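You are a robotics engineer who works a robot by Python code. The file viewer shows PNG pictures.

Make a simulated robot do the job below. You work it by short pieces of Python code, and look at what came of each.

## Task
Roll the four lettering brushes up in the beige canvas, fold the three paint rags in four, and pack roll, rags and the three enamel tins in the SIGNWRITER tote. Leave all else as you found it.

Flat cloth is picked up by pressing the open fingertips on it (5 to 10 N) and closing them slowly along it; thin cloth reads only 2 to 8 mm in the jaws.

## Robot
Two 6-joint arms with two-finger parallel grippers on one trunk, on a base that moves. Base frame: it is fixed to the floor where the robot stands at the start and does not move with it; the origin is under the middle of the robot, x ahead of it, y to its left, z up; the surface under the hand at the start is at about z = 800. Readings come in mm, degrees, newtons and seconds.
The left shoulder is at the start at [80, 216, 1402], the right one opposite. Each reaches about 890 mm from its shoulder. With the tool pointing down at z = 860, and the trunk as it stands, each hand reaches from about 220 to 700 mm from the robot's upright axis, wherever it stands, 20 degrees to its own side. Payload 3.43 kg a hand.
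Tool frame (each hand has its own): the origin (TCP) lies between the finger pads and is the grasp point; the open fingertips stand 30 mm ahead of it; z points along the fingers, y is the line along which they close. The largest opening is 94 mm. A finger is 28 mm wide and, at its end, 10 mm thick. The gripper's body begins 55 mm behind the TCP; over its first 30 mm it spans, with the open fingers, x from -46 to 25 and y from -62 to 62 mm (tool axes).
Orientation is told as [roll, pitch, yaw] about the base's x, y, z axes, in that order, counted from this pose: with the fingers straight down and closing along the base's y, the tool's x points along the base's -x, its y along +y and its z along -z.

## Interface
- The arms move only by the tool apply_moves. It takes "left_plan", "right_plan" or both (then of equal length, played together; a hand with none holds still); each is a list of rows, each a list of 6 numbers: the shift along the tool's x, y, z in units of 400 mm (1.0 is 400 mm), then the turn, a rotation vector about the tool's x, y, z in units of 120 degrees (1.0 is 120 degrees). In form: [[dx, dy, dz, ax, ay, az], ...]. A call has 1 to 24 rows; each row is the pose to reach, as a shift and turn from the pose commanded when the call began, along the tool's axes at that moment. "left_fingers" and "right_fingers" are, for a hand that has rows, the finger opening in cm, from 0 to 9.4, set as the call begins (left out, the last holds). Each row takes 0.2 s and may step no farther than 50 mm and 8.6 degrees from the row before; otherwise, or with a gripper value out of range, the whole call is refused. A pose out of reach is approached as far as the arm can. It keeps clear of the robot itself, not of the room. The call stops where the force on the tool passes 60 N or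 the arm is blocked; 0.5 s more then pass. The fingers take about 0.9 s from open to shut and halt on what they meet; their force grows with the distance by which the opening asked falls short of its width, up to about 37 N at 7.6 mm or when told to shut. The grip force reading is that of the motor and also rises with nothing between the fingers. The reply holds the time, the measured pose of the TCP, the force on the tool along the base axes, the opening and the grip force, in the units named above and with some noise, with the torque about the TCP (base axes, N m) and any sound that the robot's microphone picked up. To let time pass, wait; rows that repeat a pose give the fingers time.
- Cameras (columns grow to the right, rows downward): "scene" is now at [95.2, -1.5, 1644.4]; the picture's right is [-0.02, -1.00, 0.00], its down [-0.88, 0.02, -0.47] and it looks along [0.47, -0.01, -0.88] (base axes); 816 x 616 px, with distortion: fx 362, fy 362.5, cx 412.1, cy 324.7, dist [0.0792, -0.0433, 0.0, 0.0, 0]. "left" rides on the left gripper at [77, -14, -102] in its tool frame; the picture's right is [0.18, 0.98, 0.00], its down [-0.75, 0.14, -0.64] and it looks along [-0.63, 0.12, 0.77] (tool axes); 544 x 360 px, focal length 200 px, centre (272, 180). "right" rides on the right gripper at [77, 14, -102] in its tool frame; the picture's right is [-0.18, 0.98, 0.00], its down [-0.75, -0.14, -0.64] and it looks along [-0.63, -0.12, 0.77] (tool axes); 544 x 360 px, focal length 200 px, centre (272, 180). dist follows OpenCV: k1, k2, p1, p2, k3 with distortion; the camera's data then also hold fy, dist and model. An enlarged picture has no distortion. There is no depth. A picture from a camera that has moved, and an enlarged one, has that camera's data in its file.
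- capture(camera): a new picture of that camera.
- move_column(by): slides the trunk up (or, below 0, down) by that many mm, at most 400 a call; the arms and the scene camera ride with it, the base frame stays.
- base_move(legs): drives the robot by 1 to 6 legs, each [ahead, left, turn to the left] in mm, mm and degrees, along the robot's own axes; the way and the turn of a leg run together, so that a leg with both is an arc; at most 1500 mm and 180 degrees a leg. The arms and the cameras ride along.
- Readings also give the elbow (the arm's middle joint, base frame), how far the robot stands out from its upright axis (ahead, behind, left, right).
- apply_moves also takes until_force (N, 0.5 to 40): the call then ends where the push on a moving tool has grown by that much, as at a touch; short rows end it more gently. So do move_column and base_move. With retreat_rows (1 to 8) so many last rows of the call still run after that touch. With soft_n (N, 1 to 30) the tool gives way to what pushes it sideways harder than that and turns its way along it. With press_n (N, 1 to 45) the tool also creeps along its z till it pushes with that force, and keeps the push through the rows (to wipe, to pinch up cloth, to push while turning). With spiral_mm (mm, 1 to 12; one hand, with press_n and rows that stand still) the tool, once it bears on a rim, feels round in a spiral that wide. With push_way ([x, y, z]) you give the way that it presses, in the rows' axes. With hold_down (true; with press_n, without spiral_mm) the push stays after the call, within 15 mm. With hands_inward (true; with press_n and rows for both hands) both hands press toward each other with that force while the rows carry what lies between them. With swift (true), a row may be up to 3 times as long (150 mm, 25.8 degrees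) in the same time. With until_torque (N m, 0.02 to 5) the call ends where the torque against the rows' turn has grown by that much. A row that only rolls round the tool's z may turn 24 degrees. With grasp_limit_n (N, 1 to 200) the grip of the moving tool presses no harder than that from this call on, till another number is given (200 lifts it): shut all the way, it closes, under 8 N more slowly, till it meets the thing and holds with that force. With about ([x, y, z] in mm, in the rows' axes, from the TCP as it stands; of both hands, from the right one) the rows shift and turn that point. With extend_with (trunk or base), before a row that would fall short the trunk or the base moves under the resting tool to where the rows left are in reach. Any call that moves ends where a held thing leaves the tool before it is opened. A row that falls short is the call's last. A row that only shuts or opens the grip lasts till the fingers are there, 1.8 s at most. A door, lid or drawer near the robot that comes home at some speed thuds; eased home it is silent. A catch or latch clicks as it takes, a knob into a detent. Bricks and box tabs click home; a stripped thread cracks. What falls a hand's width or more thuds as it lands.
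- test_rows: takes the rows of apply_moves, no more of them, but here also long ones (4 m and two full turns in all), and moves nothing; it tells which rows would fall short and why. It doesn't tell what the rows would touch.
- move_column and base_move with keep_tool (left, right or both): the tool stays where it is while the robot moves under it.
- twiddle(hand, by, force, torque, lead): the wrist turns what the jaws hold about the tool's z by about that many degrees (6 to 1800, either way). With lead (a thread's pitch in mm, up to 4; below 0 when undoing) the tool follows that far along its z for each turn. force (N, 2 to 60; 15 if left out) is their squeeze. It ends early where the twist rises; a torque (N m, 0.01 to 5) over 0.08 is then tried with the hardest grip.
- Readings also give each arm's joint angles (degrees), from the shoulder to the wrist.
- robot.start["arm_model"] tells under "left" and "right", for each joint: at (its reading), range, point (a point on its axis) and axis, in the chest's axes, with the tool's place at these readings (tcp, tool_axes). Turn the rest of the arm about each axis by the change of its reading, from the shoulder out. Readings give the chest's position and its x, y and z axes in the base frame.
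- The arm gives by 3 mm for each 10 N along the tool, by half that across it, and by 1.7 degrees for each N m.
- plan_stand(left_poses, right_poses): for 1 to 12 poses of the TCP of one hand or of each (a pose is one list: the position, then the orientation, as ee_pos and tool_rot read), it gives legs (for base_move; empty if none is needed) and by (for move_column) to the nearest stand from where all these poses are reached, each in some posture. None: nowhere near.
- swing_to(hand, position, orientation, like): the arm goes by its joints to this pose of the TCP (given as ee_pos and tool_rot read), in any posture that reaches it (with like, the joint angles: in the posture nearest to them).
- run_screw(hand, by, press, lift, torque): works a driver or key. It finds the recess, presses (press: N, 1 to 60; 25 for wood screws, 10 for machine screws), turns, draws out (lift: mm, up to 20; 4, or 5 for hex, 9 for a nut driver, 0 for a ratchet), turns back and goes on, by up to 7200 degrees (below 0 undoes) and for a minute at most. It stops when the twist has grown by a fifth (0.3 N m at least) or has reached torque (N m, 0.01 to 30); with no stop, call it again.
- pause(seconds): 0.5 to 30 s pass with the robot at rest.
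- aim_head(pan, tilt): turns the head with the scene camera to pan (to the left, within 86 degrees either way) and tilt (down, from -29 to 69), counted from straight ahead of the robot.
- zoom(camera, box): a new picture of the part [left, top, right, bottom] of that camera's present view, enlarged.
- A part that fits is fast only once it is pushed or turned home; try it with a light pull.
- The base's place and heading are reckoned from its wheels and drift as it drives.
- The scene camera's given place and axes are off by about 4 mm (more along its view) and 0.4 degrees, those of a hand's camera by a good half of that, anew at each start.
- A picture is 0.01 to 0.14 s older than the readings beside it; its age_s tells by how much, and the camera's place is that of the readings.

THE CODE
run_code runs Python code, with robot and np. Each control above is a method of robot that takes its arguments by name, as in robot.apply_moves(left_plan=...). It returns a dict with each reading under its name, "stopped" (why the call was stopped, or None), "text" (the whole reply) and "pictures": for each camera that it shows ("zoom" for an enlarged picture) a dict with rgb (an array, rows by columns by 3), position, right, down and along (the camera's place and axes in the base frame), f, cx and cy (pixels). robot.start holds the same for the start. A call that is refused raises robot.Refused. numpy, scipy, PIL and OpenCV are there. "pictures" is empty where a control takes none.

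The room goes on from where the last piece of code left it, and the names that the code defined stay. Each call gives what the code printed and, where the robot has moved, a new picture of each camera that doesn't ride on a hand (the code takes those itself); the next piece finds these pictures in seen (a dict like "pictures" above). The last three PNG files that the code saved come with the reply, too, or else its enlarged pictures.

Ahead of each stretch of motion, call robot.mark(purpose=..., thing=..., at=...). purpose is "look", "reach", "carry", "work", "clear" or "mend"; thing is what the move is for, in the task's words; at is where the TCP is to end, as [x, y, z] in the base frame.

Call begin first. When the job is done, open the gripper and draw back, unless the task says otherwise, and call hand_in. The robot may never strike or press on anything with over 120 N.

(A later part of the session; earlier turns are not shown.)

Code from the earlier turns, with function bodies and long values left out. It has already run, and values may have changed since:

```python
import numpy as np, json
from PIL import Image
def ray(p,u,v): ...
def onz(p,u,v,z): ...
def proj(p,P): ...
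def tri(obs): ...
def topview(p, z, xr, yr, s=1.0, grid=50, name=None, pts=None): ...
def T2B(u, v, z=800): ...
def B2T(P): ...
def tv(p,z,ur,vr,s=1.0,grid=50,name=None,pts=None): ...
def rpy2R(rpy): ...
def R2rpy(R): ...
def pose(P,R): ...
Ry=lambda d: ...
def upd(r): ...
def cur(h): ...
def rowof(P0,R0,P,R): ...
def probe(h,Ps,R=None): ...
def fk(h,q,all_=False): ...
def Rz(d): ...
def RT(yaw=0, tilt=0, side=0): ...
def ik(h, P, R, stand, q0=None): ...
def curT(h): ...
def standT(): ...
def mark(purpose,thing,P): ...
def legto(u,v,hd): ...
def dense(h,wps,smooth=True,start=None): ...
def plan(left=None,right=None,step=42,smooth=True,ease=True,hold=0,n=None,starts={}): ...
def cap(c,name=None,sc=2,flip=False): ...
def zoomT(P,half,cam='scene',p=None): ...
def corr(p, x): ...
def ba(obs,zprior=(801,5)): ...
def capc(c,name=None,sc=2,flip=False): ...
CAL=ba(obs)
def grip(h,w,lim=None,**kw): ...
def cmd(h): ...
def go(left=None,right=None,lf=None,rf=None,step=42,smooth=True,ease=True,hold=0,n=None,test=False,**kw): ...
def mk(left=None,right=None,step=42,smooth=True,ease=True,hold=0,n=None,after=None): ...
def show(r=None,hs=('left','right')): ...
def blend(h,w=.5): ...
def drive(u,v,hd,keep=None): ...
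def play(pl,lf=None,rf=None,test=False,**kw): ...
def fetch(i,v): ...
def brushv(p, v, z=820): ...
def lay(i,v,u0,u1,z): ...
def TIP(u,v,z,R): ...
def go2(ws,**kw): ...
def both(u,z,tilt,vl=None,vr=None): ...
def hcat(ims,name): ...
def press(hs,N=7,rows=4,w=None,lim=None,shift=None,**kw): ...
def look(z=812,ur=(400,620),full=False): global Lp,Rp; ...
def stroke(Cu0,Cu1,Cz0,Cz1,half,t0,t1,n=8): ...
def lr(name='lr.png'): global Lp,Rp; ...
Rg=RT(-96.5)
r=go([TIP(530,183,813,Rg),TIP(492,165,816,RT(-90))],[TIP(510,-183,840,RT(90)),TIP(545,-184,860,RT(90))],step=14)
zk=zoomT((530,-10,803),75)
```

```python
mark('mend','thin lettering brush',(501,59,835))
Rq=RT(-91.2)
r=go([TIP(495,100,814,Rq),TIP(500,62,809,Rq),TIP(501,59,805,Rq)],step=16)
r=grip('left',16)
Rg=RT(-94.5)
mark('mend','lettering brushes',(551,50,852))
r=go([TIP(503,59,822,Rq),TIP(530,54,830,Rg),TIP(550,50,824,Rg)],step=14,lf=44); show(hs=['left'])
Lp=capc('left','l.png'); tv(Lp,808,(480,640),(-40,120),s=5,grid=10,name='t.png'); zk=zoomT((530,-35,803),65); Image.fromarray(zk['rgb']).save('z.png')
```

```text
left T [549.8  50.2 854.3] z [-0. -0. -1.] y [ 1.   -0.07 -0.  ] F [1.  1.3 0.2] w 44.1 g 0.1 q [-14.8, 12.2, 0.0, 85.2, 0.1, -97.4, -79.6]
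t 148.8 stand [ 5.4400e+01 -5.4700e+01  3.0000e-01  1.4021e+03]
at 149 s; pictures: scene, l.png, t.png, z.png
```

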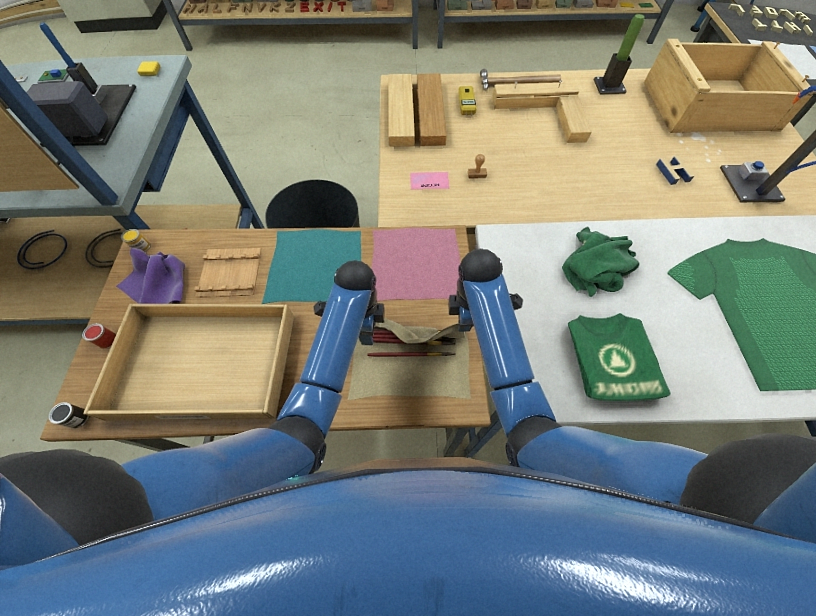

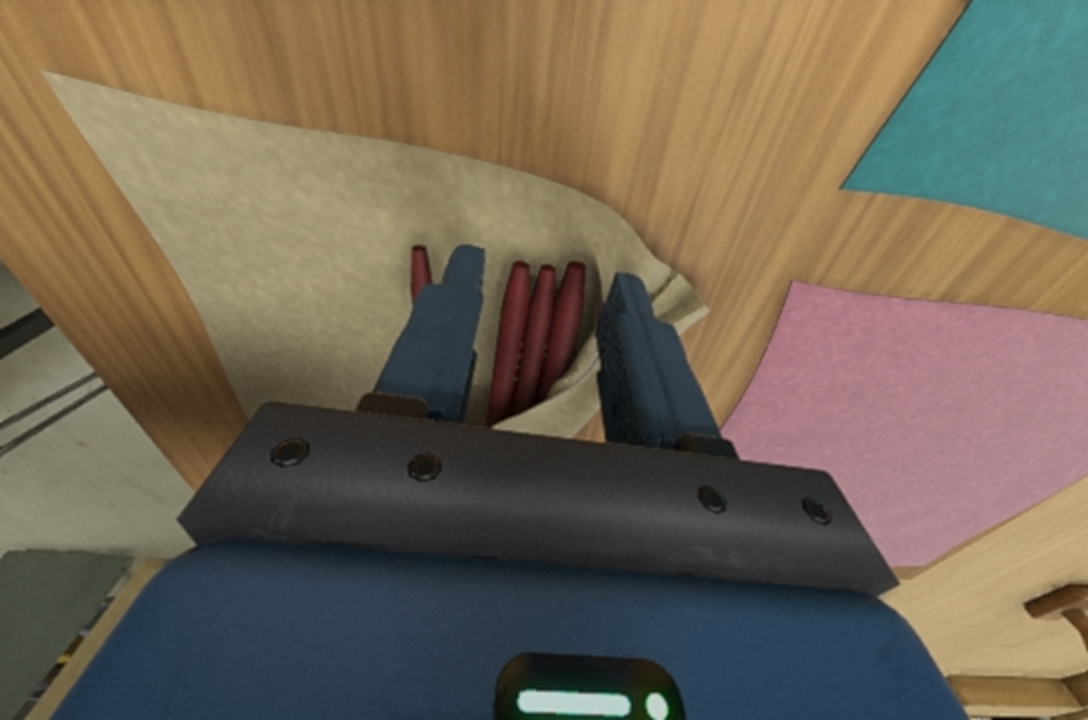

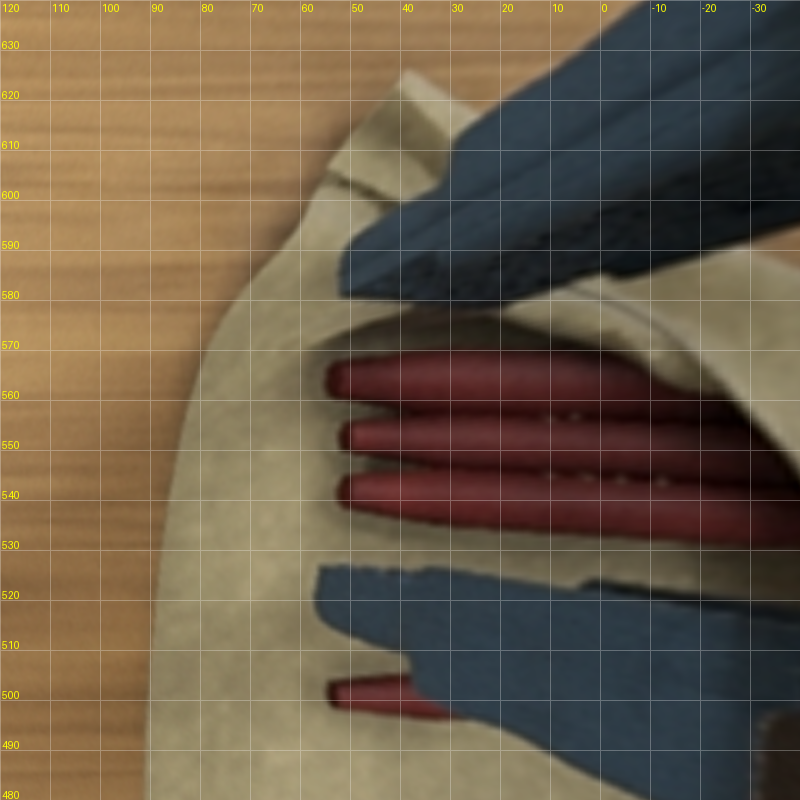

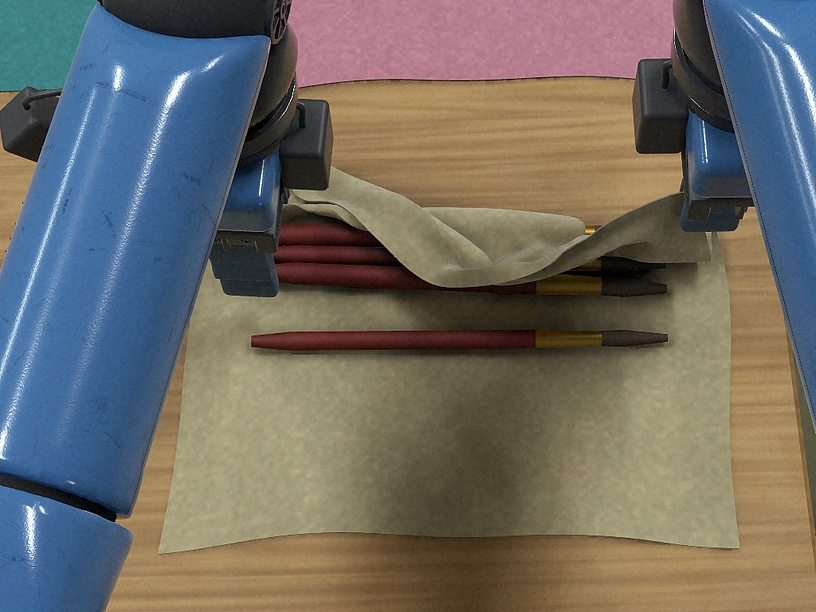

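```python
r=go([TIP(549,53,812,Rg),TIP(549,53,804.6,Rg)],step=7)
r=go([TIP(550.5,53,804.6,Rg)],n=2,hold=3,ease=False,lf=24,grasp_limit_n=14); show(hs=['left'])
za=robot.zoom(camera='left',box=[215,90,375,230])['pictures']['zoom']; Image.fromarray(za['rgb']).save('z0.png')
r=go([TIP(551.5,72,804.6,Rg)],step=5,ease=False); show(hs=['left'])
za=robot.zoom(camera='left',box=[215,90,375,230])['pictures']['zoom']; Image.fromarray(za['rgb']).save('z1.png')
zk=zoomT((530,-35,803),65); Image.fromarray(zk['rgb']).save('z.png')
```

```text
left T [550.3  53.7 834.3] z [-0. -0. -1.] y [ 1.   -0.08 -0.  ] F [-1.3 -0.2  1.5] w 28.6 g 7.0 q [-14.3, 12.1, 0.0, 81.6, 0.2, -93.8, -80.2]
t 151.3 stand [ 5.4400e+01 -5.4700e+01  3.0000e-01  1.4021e+03]
left T [551.7  71.6 834.3] z [ 0.01  0.   -1.  ] y [ 1.   -0.08  0.01] F [-0.5 -0.1  2.1] w 24.4 g 3.1 q [-12.2, 11.5, 0.0, 82.5, -0.3, -93.7, -82.4]
t 152.8 stand [ 5.4400e+01 -5.4700e+01  3.0000e-01  1.4021e+03]
at 153 s; pictures: scene, z0.png, z1.png, z.png
```

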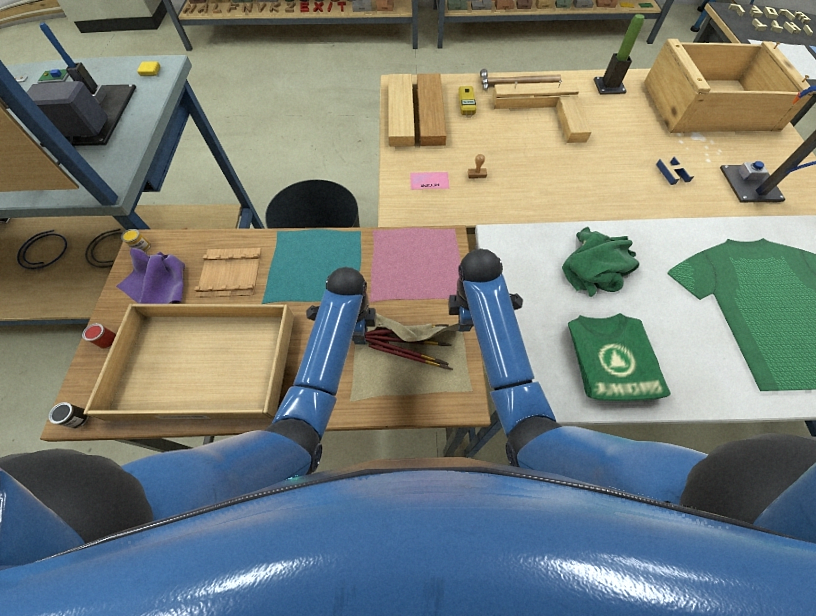

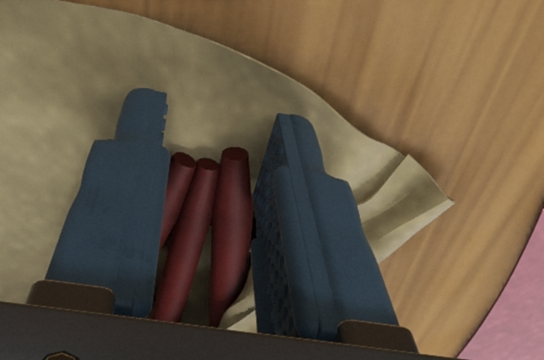

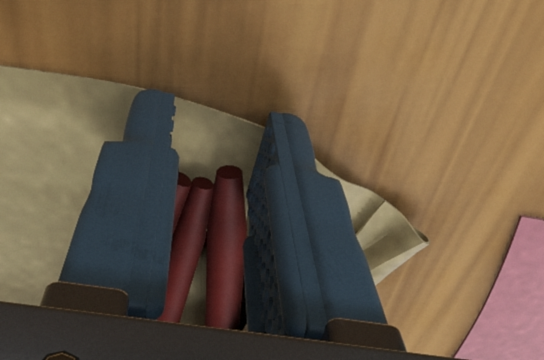

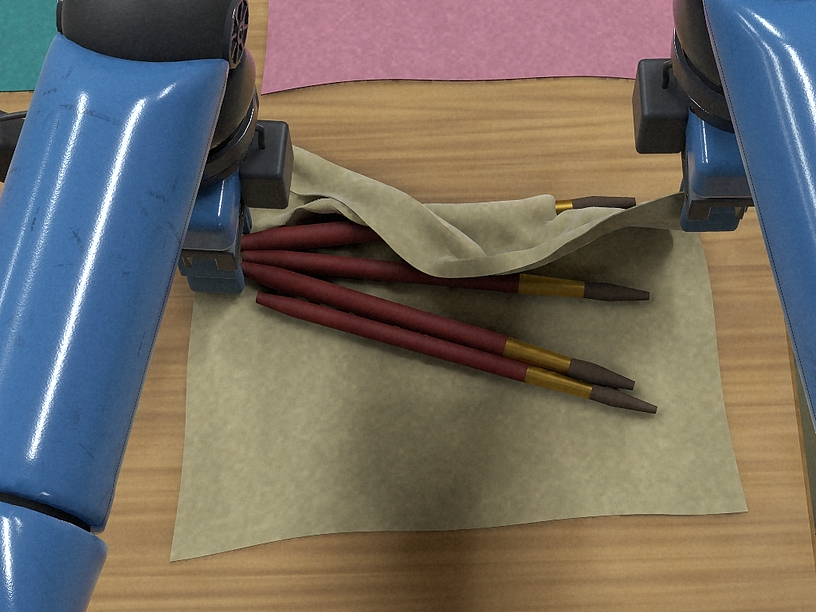

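```python
r=grip('left',36)
mark('mend','beige canvas',(640,-192,845))
r=go([TIP(552,72,830,Rg),TIP(560,70,862,RT(-88))],[TIP(598,-188,862,RT(90)),TIP(640,-192,820,RT(90))],step=14,lf=26); show()
zk=zoomT((540,-45,803),70); Image.fromarray(zk['rgb']).save('z.png'); lr()
```

```text
left T [560.   70.  892.2] z [ 0.  0. -1.] y [1.   0.03 0.  ] F [-0.4 -0.8  2. ] w 26.2 g 0.0 q [-12.2, 13.4, 0.0, 90.4, -0.3, -103.7, -76.3]
right T [ 640.1 -191.6  849.8] z [ 0. -0. -1.] y [-1.  0. -0.] F [-0.6 -0.9 -0.5] w 1.8 g 8.0 q [-8.8, 26.6, 0.0, 63.0, -0.1, -89.4, -80.9]
t 156.1 stand [ 5.4400e+01 -5.4700e+01  3.0000e-01  1.4021e+03]
at 156 s; pictures: scene, z.png, lr.png
```

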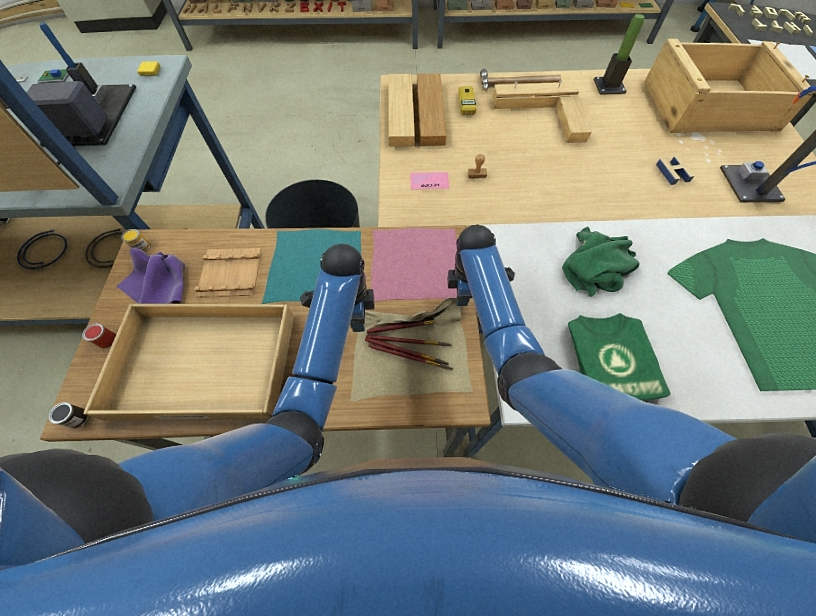

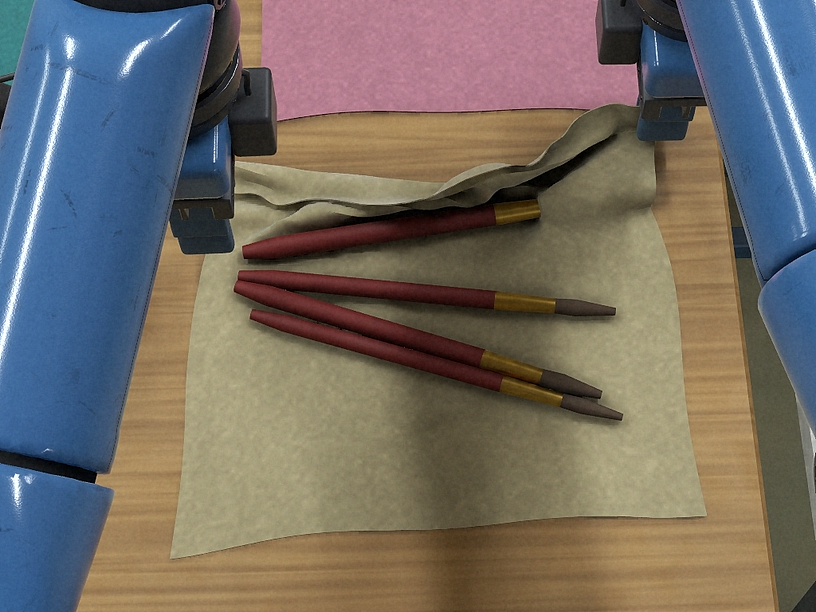

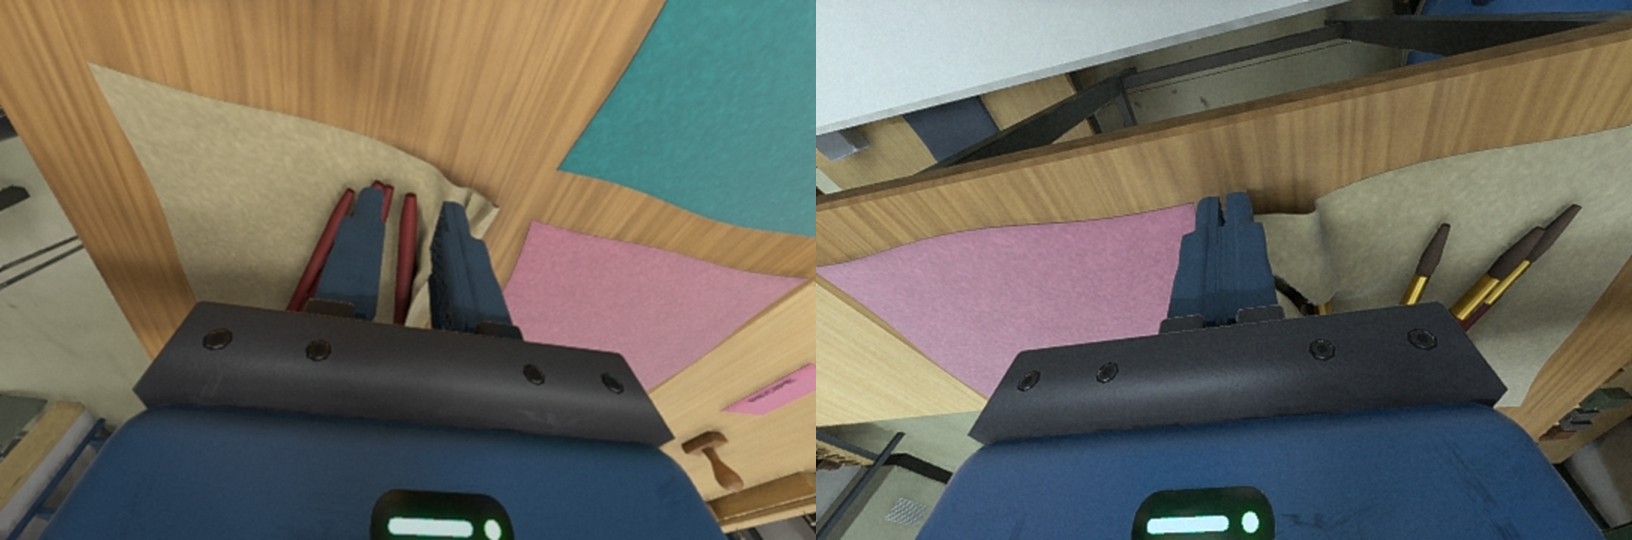

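```python
zk=corr(zk,CAL['scene'])
BR={}
for n,a,b in ((1,(243,252),(540,208)),(2,(238,276),(616,312)),(3,(235,286),(601,395)),(4,(250,314),(623,416))):
    A=B2T(onz(zk,*a,809));B=B2T(onz(zk,*b,809)); d=(A-B)/np.linalg.norm(A-B); BR[n]=(A,d); print(n,A.round(0),B.round(0),np.degrees(np.arctan2(d[0],d[1])).round(1))
A,d=BR[1]; G=A-d*38+[4,0,0]; yaw=-90-np.degrees(np.arctan2(d[0],d[1])); print(G,yaw)
Rg=RT(yaw)
mark('mend','thick lettering brush',(G[0],G[1],835))
r=go([TIP(G[0],G[1]+5,845,Rg),TIP(G[0],G[1],828,Rg)],step=20,lf=20); show(hs=['left'])
Lp=capc('left','l.png'); tv(Lp,809,(490,650),(-60,100),s=5,grid=10,name='t.png'); zk=zoomT((540,-45,803),70); Image.fromarray(zk['rgb']).save('z.png')
```

```text
1 [563.  58. 809.] [ 588. -119.  809.] -8.1
2 [547.  60. 809.] [ 519. -160.  809.] 7.3
3 [541.  62. 809.] [ 468. -148.  809.] 19.2
4 [523.  52. 809.] [ 455. -159.  809.] 17.7
[572.33782136  20.030776   809.        ] -81.88559177395165
left T [571.8  19.9 857.9] z [-0.  0. -1.] y [ 0.99  0.14 -0.  ] F [0.8 1.2 1.5] w 20.1 g 0.0 q [-17.9, 17.1, 0.0, 78.9, -0.1, -96.1, -64.2]
t 157.4 stand [ 5.4400e+01 -5.4700e+01  3.0000e-01  1.4021e+03]
at 157 s; pictures: scene, l.png, t.png, z.png
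```

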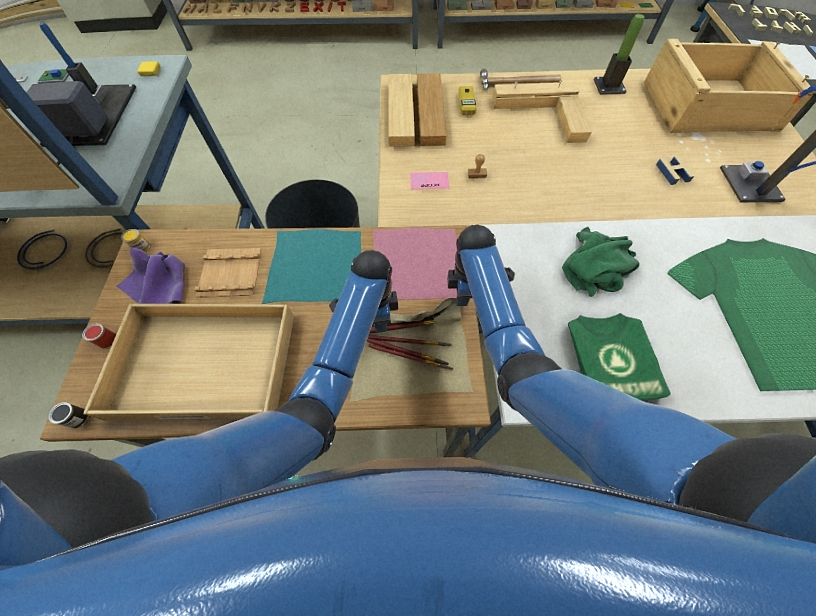

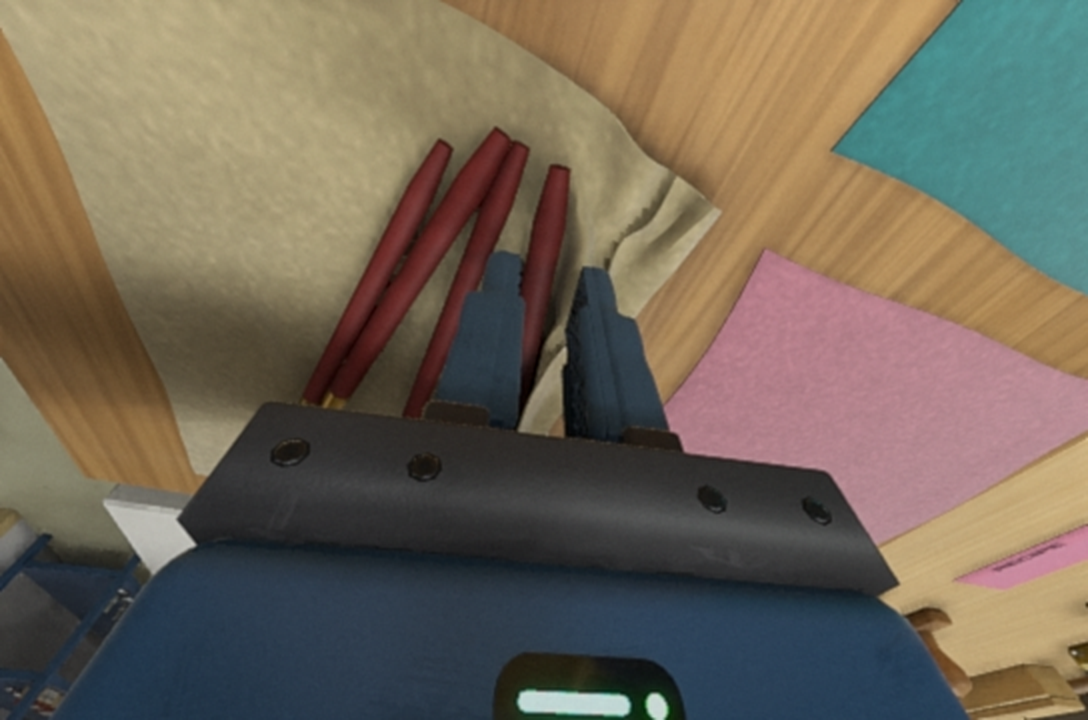

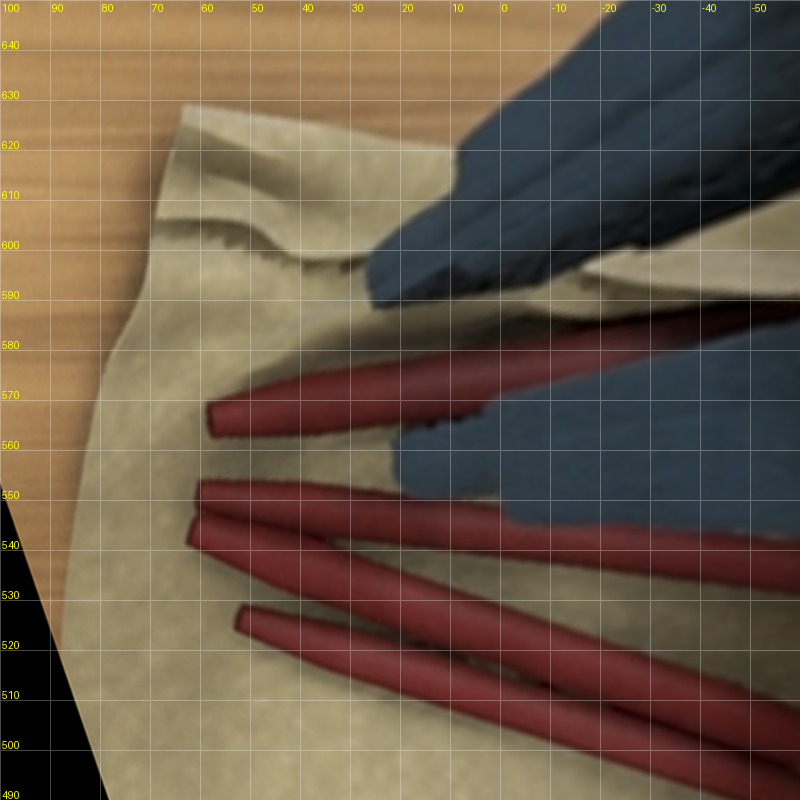

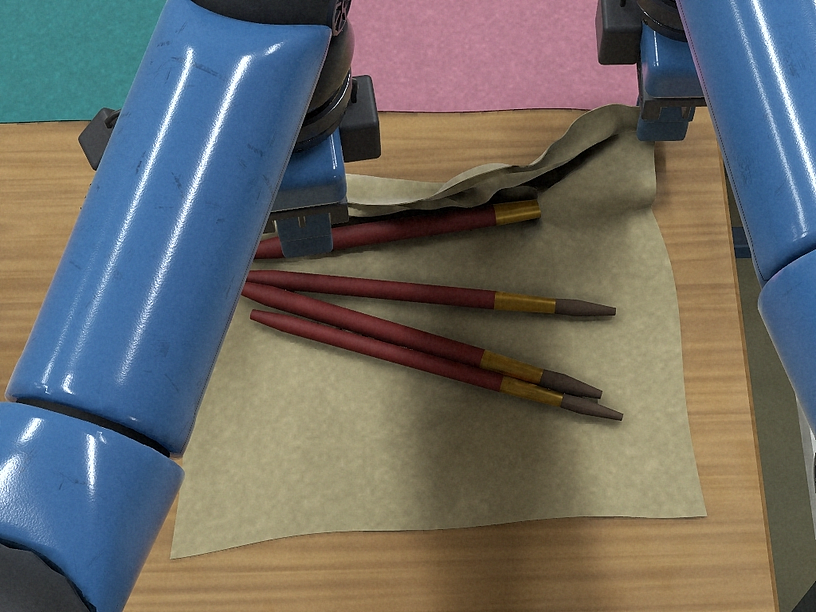

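```python
r=go([TIP(574,15,814,Rg),TIP(574,15,805.5,Rg)],step=8)
r=go([TIP(573,15,805.5,Rg)],n=1,hold=3,lf=0,grasp_limit_n=25); show(hs=['left'])
d=BR[1][1]
if 9<r['left_width']<15:
    G=np.array([573,15,805.5])
    r=go([TIP(*(G+d*15+[0,0,9]),Rg),TIP(*(G+d*40+[0,0,11]),Rg)],step=7,ease=False); show()
zk=zoomT((540,-25,803),70); Image.fromarray(zk['rgb']).save('z.png'); lr()
```

```text
left T [573.2  14.7 835.7] z [-0. -0. -1.] y [ 0.99  0.13 -0.  ] F [ 0.3 -0.4  4.8] w 13.0 g 20.8 q [-18.4, 17.8, 0.0, 73.9, 0.0, -91.7, -64.2]
t 159.7 stand [ 5.4400e+01 -5.4700e+01  3.0000e-01  1.4021e+03]
left T [567.8  53.7 846.9] z [ 0.   -0.01 -1.  ] y [0.99 0.14 0.  ] F [ 0.7 -5.8  2.6] w 12.9 g 20.0 q [-13.7, 14.8, 0.0, 80.2, 0.3, -94.9, -68.3]
right T [ 639.3 -190.   849.7] z [-0.    0.01 -1.  ] y [-1.  0.  0.] F [-2.1  3.7 -0.8] w 1.8 g 7.8 q [-8.8, 26.5, 0.0, 63.0, 0.3, -89.5, -81.0]
t 161.7 stand [ 5.4400e+01 -5.4700e+01  3.0000e-01  1.4021e+03]
at 163 s; pictures: scene, z.png, lr.png
```

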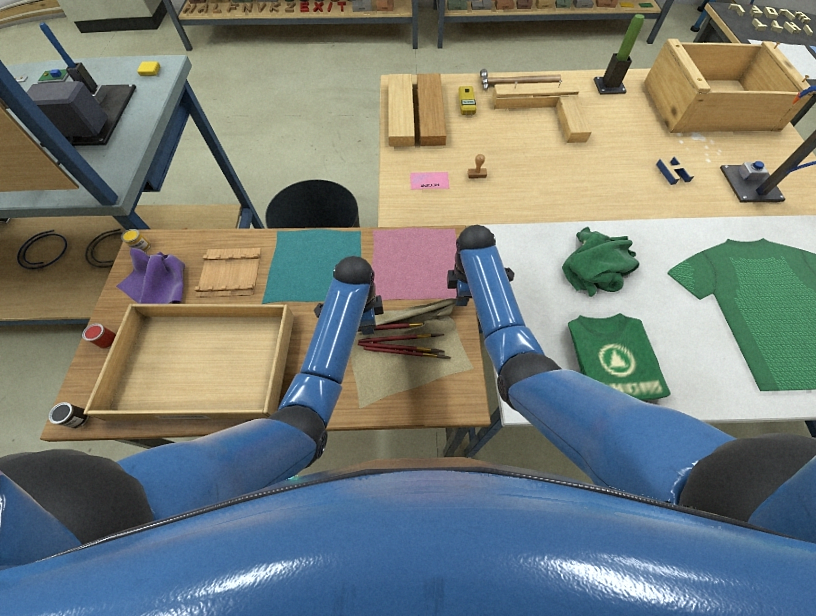

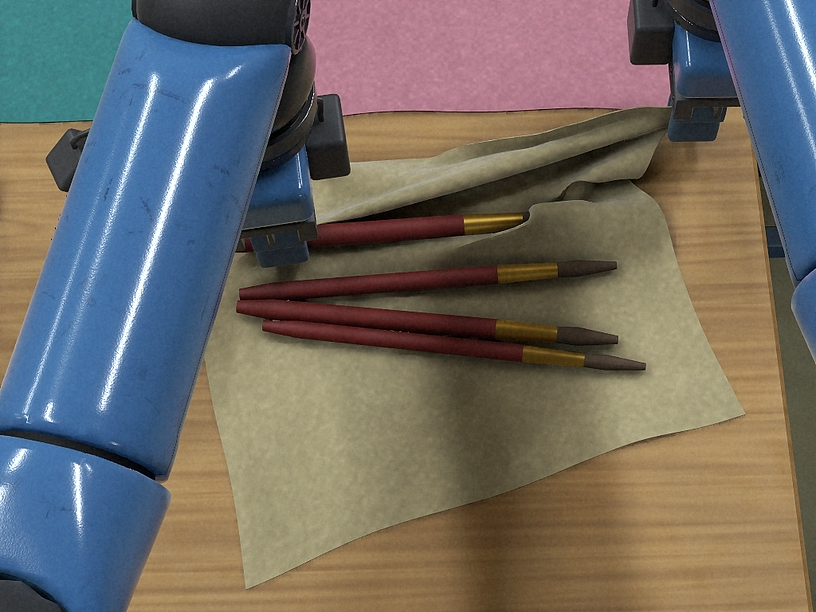

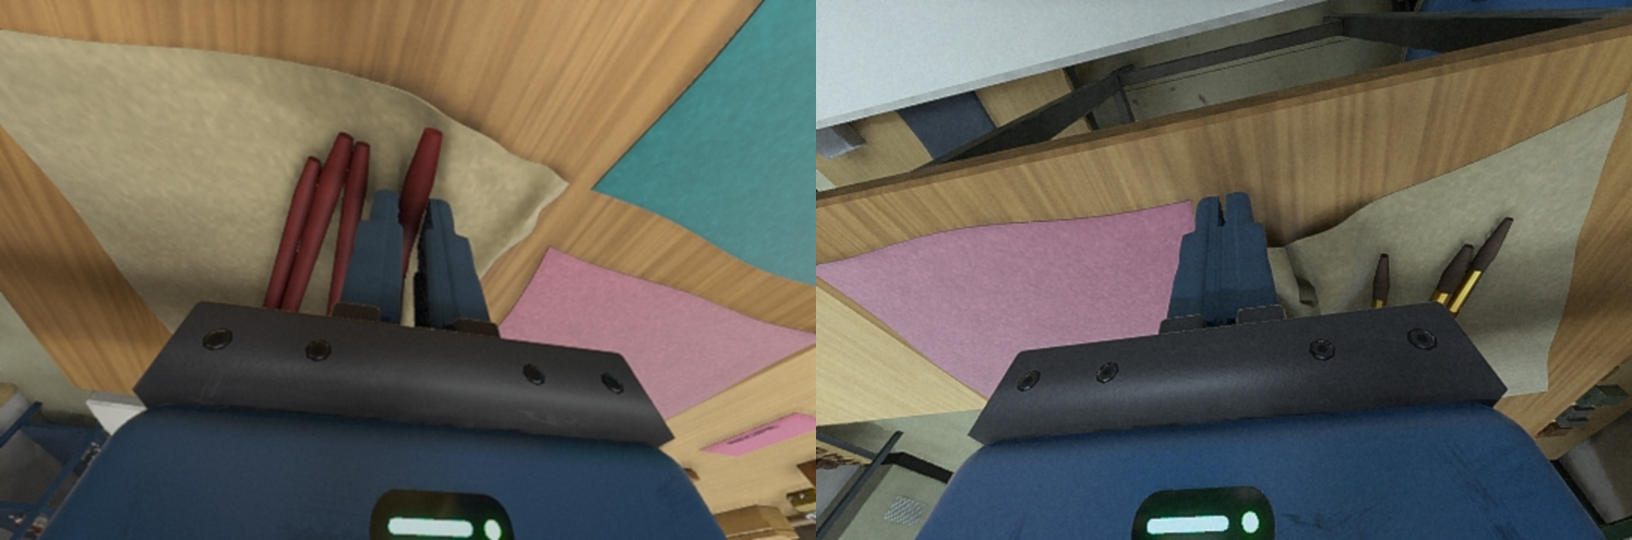

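```python
r=go([TIP(568.5,49,806,Rg)],step=5,ease=False)
r=grip('left',22)
r=go([TIP(568.5,51,826,Rg),TIP(566,66,828,Rg)],step=9); show()
Lp=capc('left','l.png'); tv(Lp,809,(490,660),(-40,130),s=5,grid=10,name='t.png'); zk=zoomT((540,-25,803),70); Image.fromarray(zk['rgb']).save('z.png')
```

```text
left T [565.8  66.7 857.5] z [ 0.   -0.01 -1.  ] y [ 0.99  0.14 -0.  ] F [0.9 0.1 0.8] w 22.1 g 0.2 q [-12.2, 14.0, 0.0, 83.2, 0.3, -97.1, -69.8]
right T [ 639.8 -191.4  849.9] z [ 0. -0. -1.] y [-1.  0. -0.] F [-0.6 -0.9 -0.8] w 1.8 g 8.3 q [-8.8, 26.5, 0.0, 63.0, -0.1, -89.5, -80.9]
t 169.1 stand [ 5.4400e+01 -5.4700e+01  3.0000e-01  1.4021e+03]
at 169 s; pictures: scene, l.png, t.png, z.png
```

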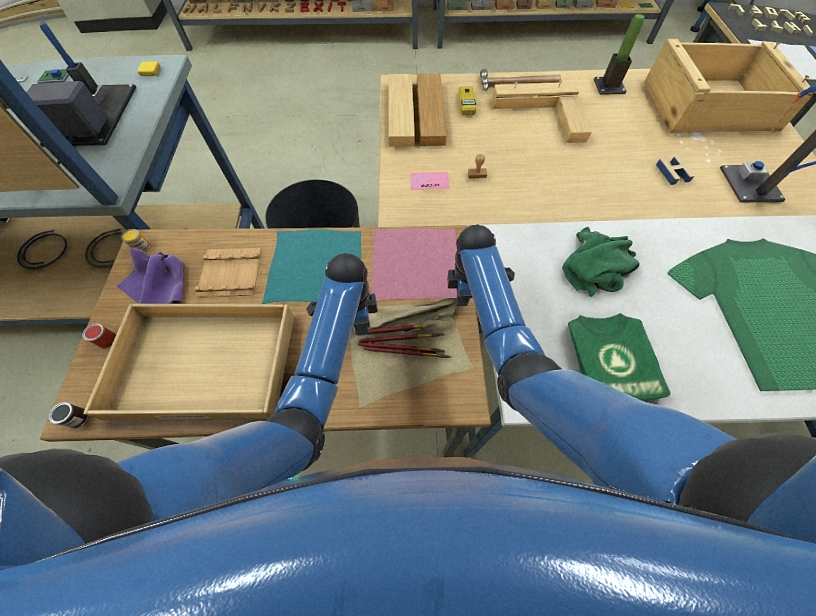

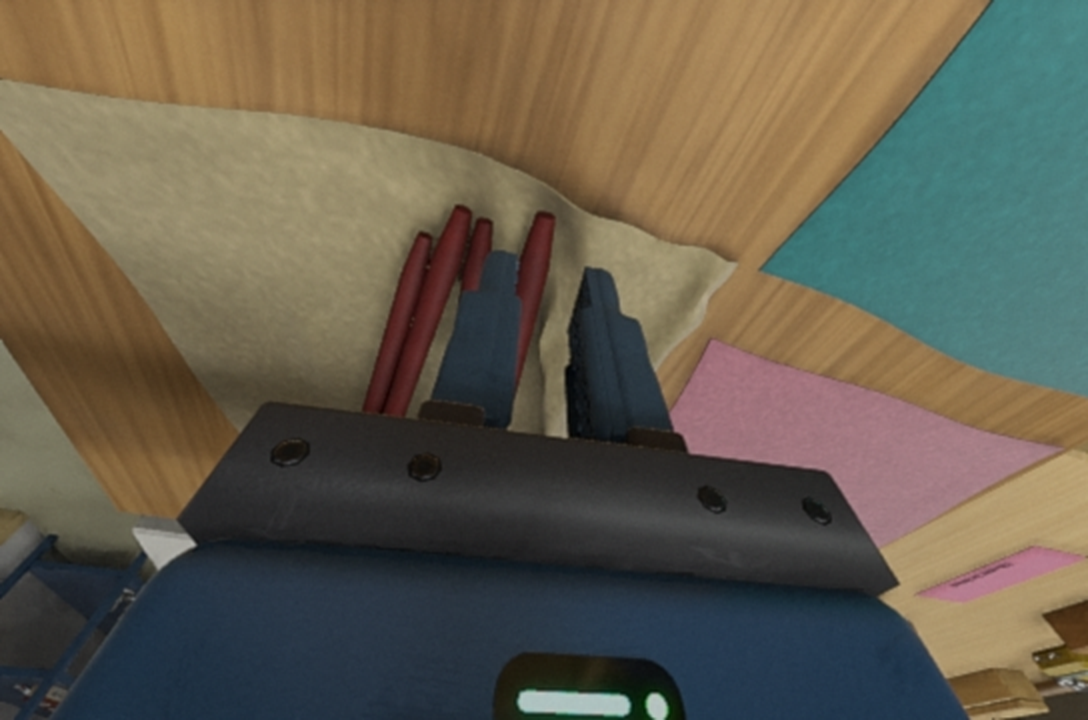

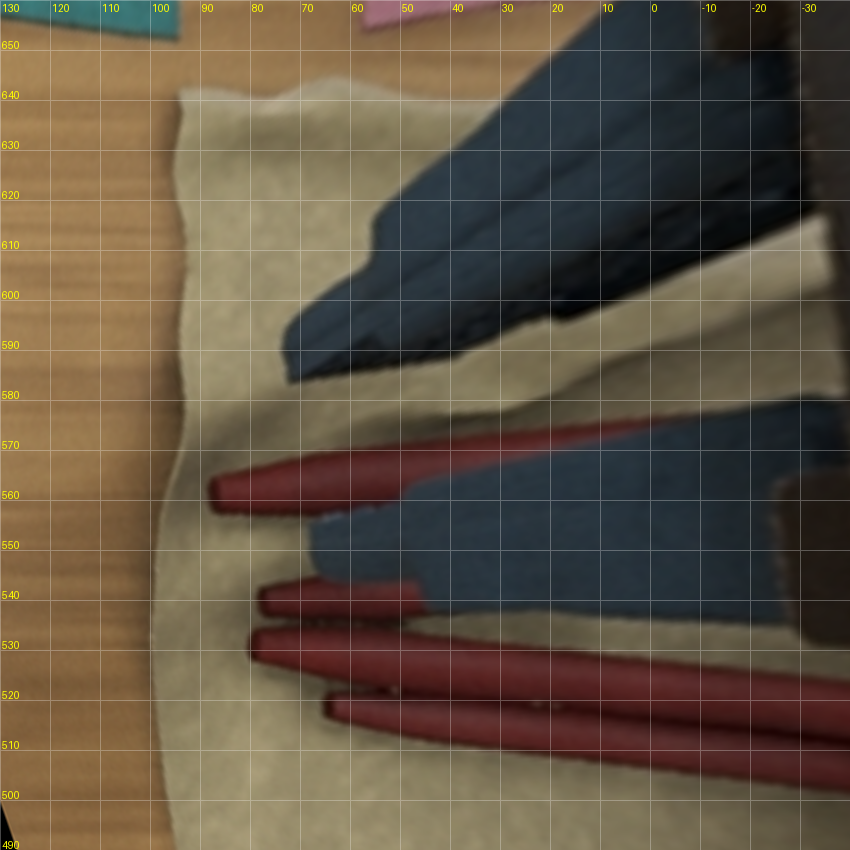

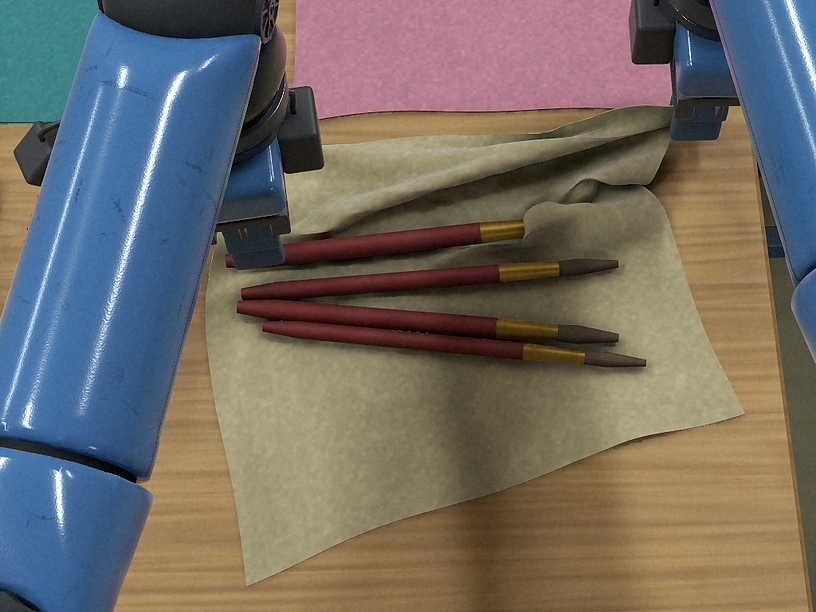

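```python
Rg=RT(-83); d=np.array([-np.sin(np.radians(7)),np.cos(np.radians(7)),0])
r=go([TIP(562.3,72,820,Rg),TIP(562.3,72,806.8,Rg)],step=6,lf=17.5)
r=go([TIP(562.8,72,806.8,Rg)],n=1,hold=3,lf=0,grasp_limit_n=25); show(hs=['left'])
G=np.array([562.8,72,806.8])
if 8<r['left_width']<15:
    r=go([TIP(*(G+d*4+[0,0,10]),Rg),TIP(*(G+d*22+[0,0,14]),Rg)],step=6,ease=False,until_force=6); show()
zk=zoomT((540,-25,803),70); Image.fromarray(zk['rgb']).save('z.png'); lr()
```

```text
left T [562.3  72.2 837.4] z [-0. -0. -1.] y [ 0.99  0.13 -0.  ] F [0.  1.8 1.5] w 11.5 g 21.7 q [-11.6, 13.4, 0.0, 80.5, 0.2, -93.9, -71.3]
t 171.8 stand [ 5.4400e+01 -5.4700e+01  3.0000e-01  1.4021e+03]
left T [560.7  94.1 850.3] z [-0.    0.01 -1.  ] y [0.99 0.12 0.  ] F [0.  0.5 1.7] w 11.5 g 21.6 q [-9.0, 12.5, 0.0, 84.1, -0.2, -96.6, -74.4]
right T [ 639.7 -191.5  849.9] z [ 0. -0. -1.] y [-1.  0. -0.] F [-0.8 -0.9 -0.8] w 1.8 g 7.6 q [-8.8, 26.5, 0.0, 63.0, -0.1, -89.5, -80.9]
t 173.4 stand [ 5.4400e+01 -5.4700e+01  3.0000e-01  1.4021e+03]
at 174 s; pictures: scene, z.png, lr.png
```

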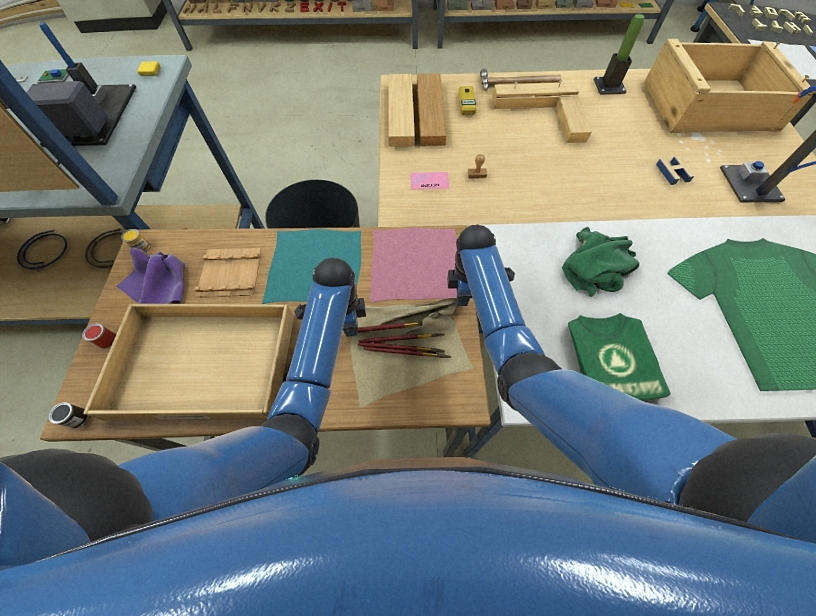

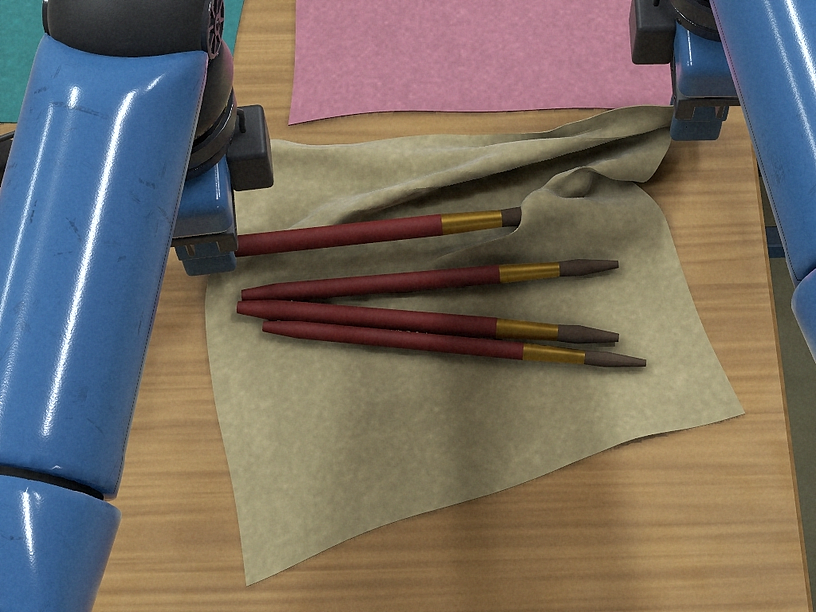

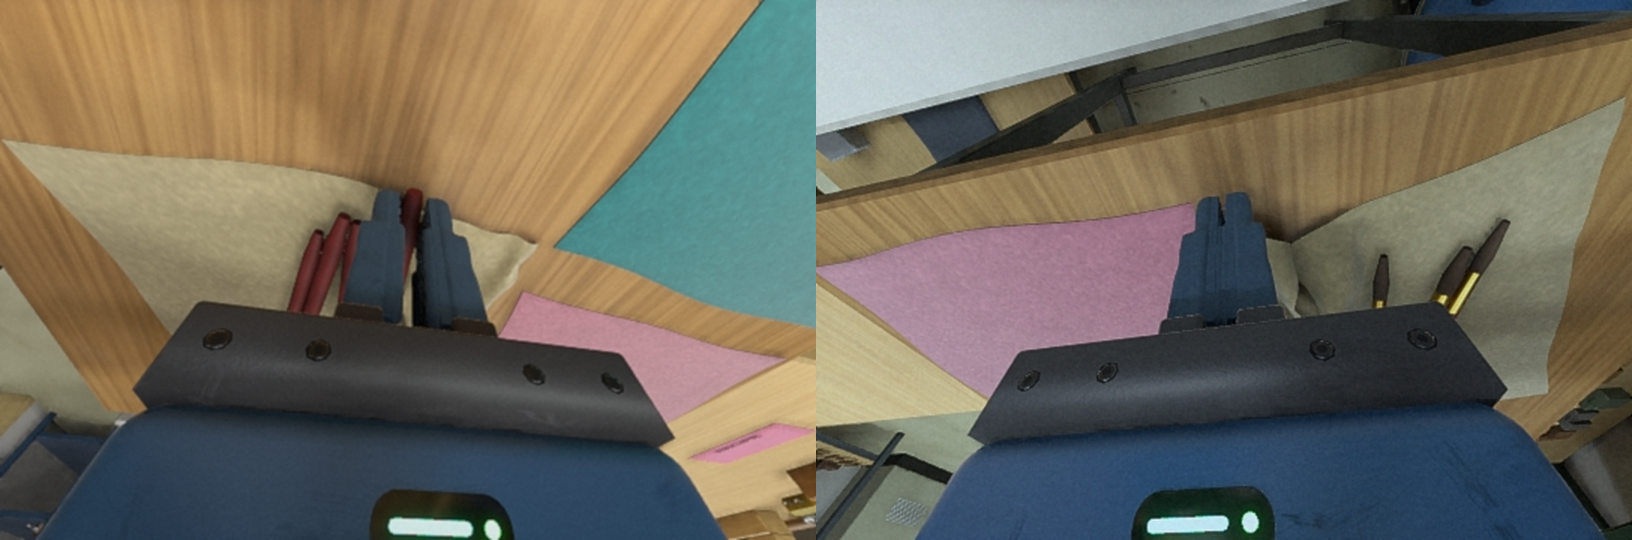

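```python
mark('mend','thick lettering brush',(555,145,875))
r=go([TIP(*(G+d*65+[0,0,16]),Rg),TIP(*(G+d*80+[0,0,40]),Rg)],step=12); show()
zk=corr(zoomT((510,-40,803),85),CAL['scene']); tv(zk,804,(320,700),(-250,170),s=2.5,grid=20,name='t.png')
```

```text
left T [552.7 151.3 876.7] z [ 0. -0. -1.] y [ 0.99  0.12 -0.  ] F [-0.6 -0.5  1. ] w 11.5 g 21.6 q [-1.2, 10.5, 0.0, 91.4, 0.2, -101.9, -82.1]
right T [ 639.8 -191.6  849.8] z [ 0. -0. -1.] y [-1.  0. -0.] F [-0.8 -0.9 -0.8] w 1.8 g 7.5 q [-8.8, 26.5, 0.0, 63.0, -0.1, -89.5, -80.9]
t 175.5 stand [ 5.4400e+01 -5.4700e+01  3.0000e-01  1.4021e+03]
at 175 s; pictures: scene, t.png
```

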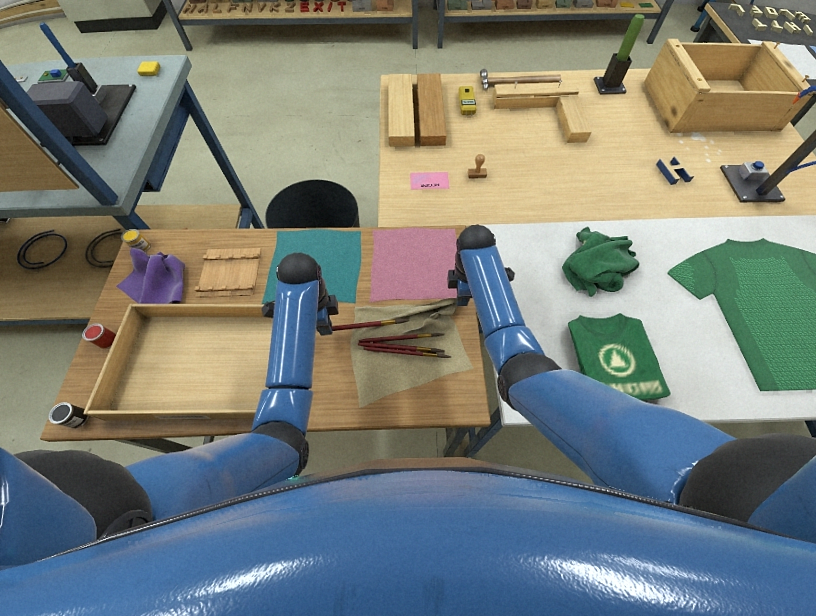

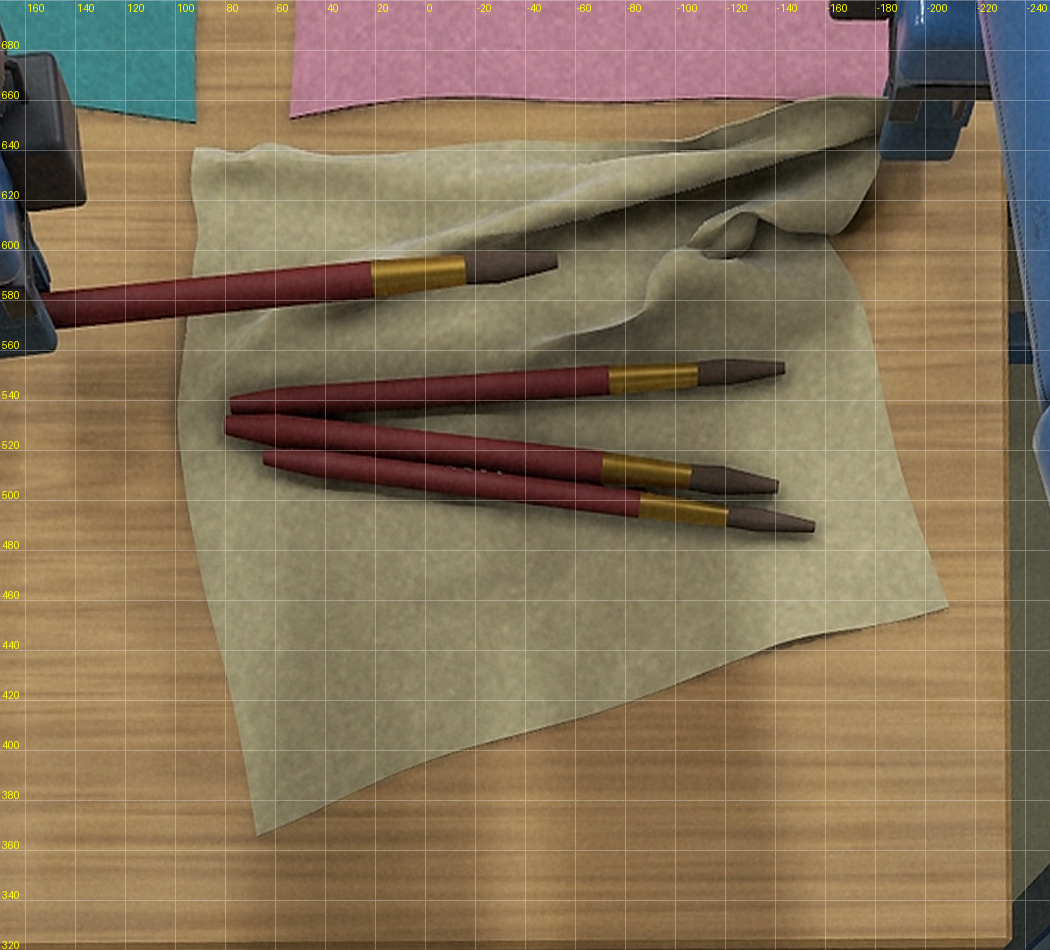

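```python
Rq=RT(-85.2)
mark('mend','thick lettering brush',(564,52,838))
r=go([TIP(562,80,842,Rq),TIP(564,53,826,Rq),TIP(564,52,808,Rq)],step=20)
r=grip('left',18)
mark('mend','beige canvas',(446,-80,832))
W=[TIP(564,52,835,Rq),TIP(510,0,860,RT(-35)),TIP(448,-76,835,RT(15)),TIP(446,-80,808,RT(18))]
o=go(W,test=True)
if 'every row' in o['text']:
    r=go(W[:1],step=15); r=go(W[1:],lf=80); show()
zk=corr(zoomT((510,-40,803),85),CAL['scene']); tv(zk,804,(320,700),(-250,170),s=2.5,grid=20,name='t.png'); lr()
```

```text
test 15 every row is in reach
left T [445.6 -80.4 837.8] z [ 0.  0. -1.] y [-0.31  0.95  0.  ] F [0.6 0.9 1.9] w 79.8 g 0.0 q [-37.7, 6.1, 0.0, 90.0, -0.2, -96.2, 55.6]
right T [ 639.8 -191.5  849.8] z [ 0. -0. -1.] y [-1.  0. -0.] F [-0.6 -0.9 -0.8] w 1.8 g 8.1 q [-8.8, 26.5, 0.0, 63.1, -0.1, -89.5, -80.9]
t 182.5 stand [ 5.4400e+01 -5.4700e+01  3.0000e-01  1.4021e+03]
at 182 s; pictures: scene, t.png, lr.png
```

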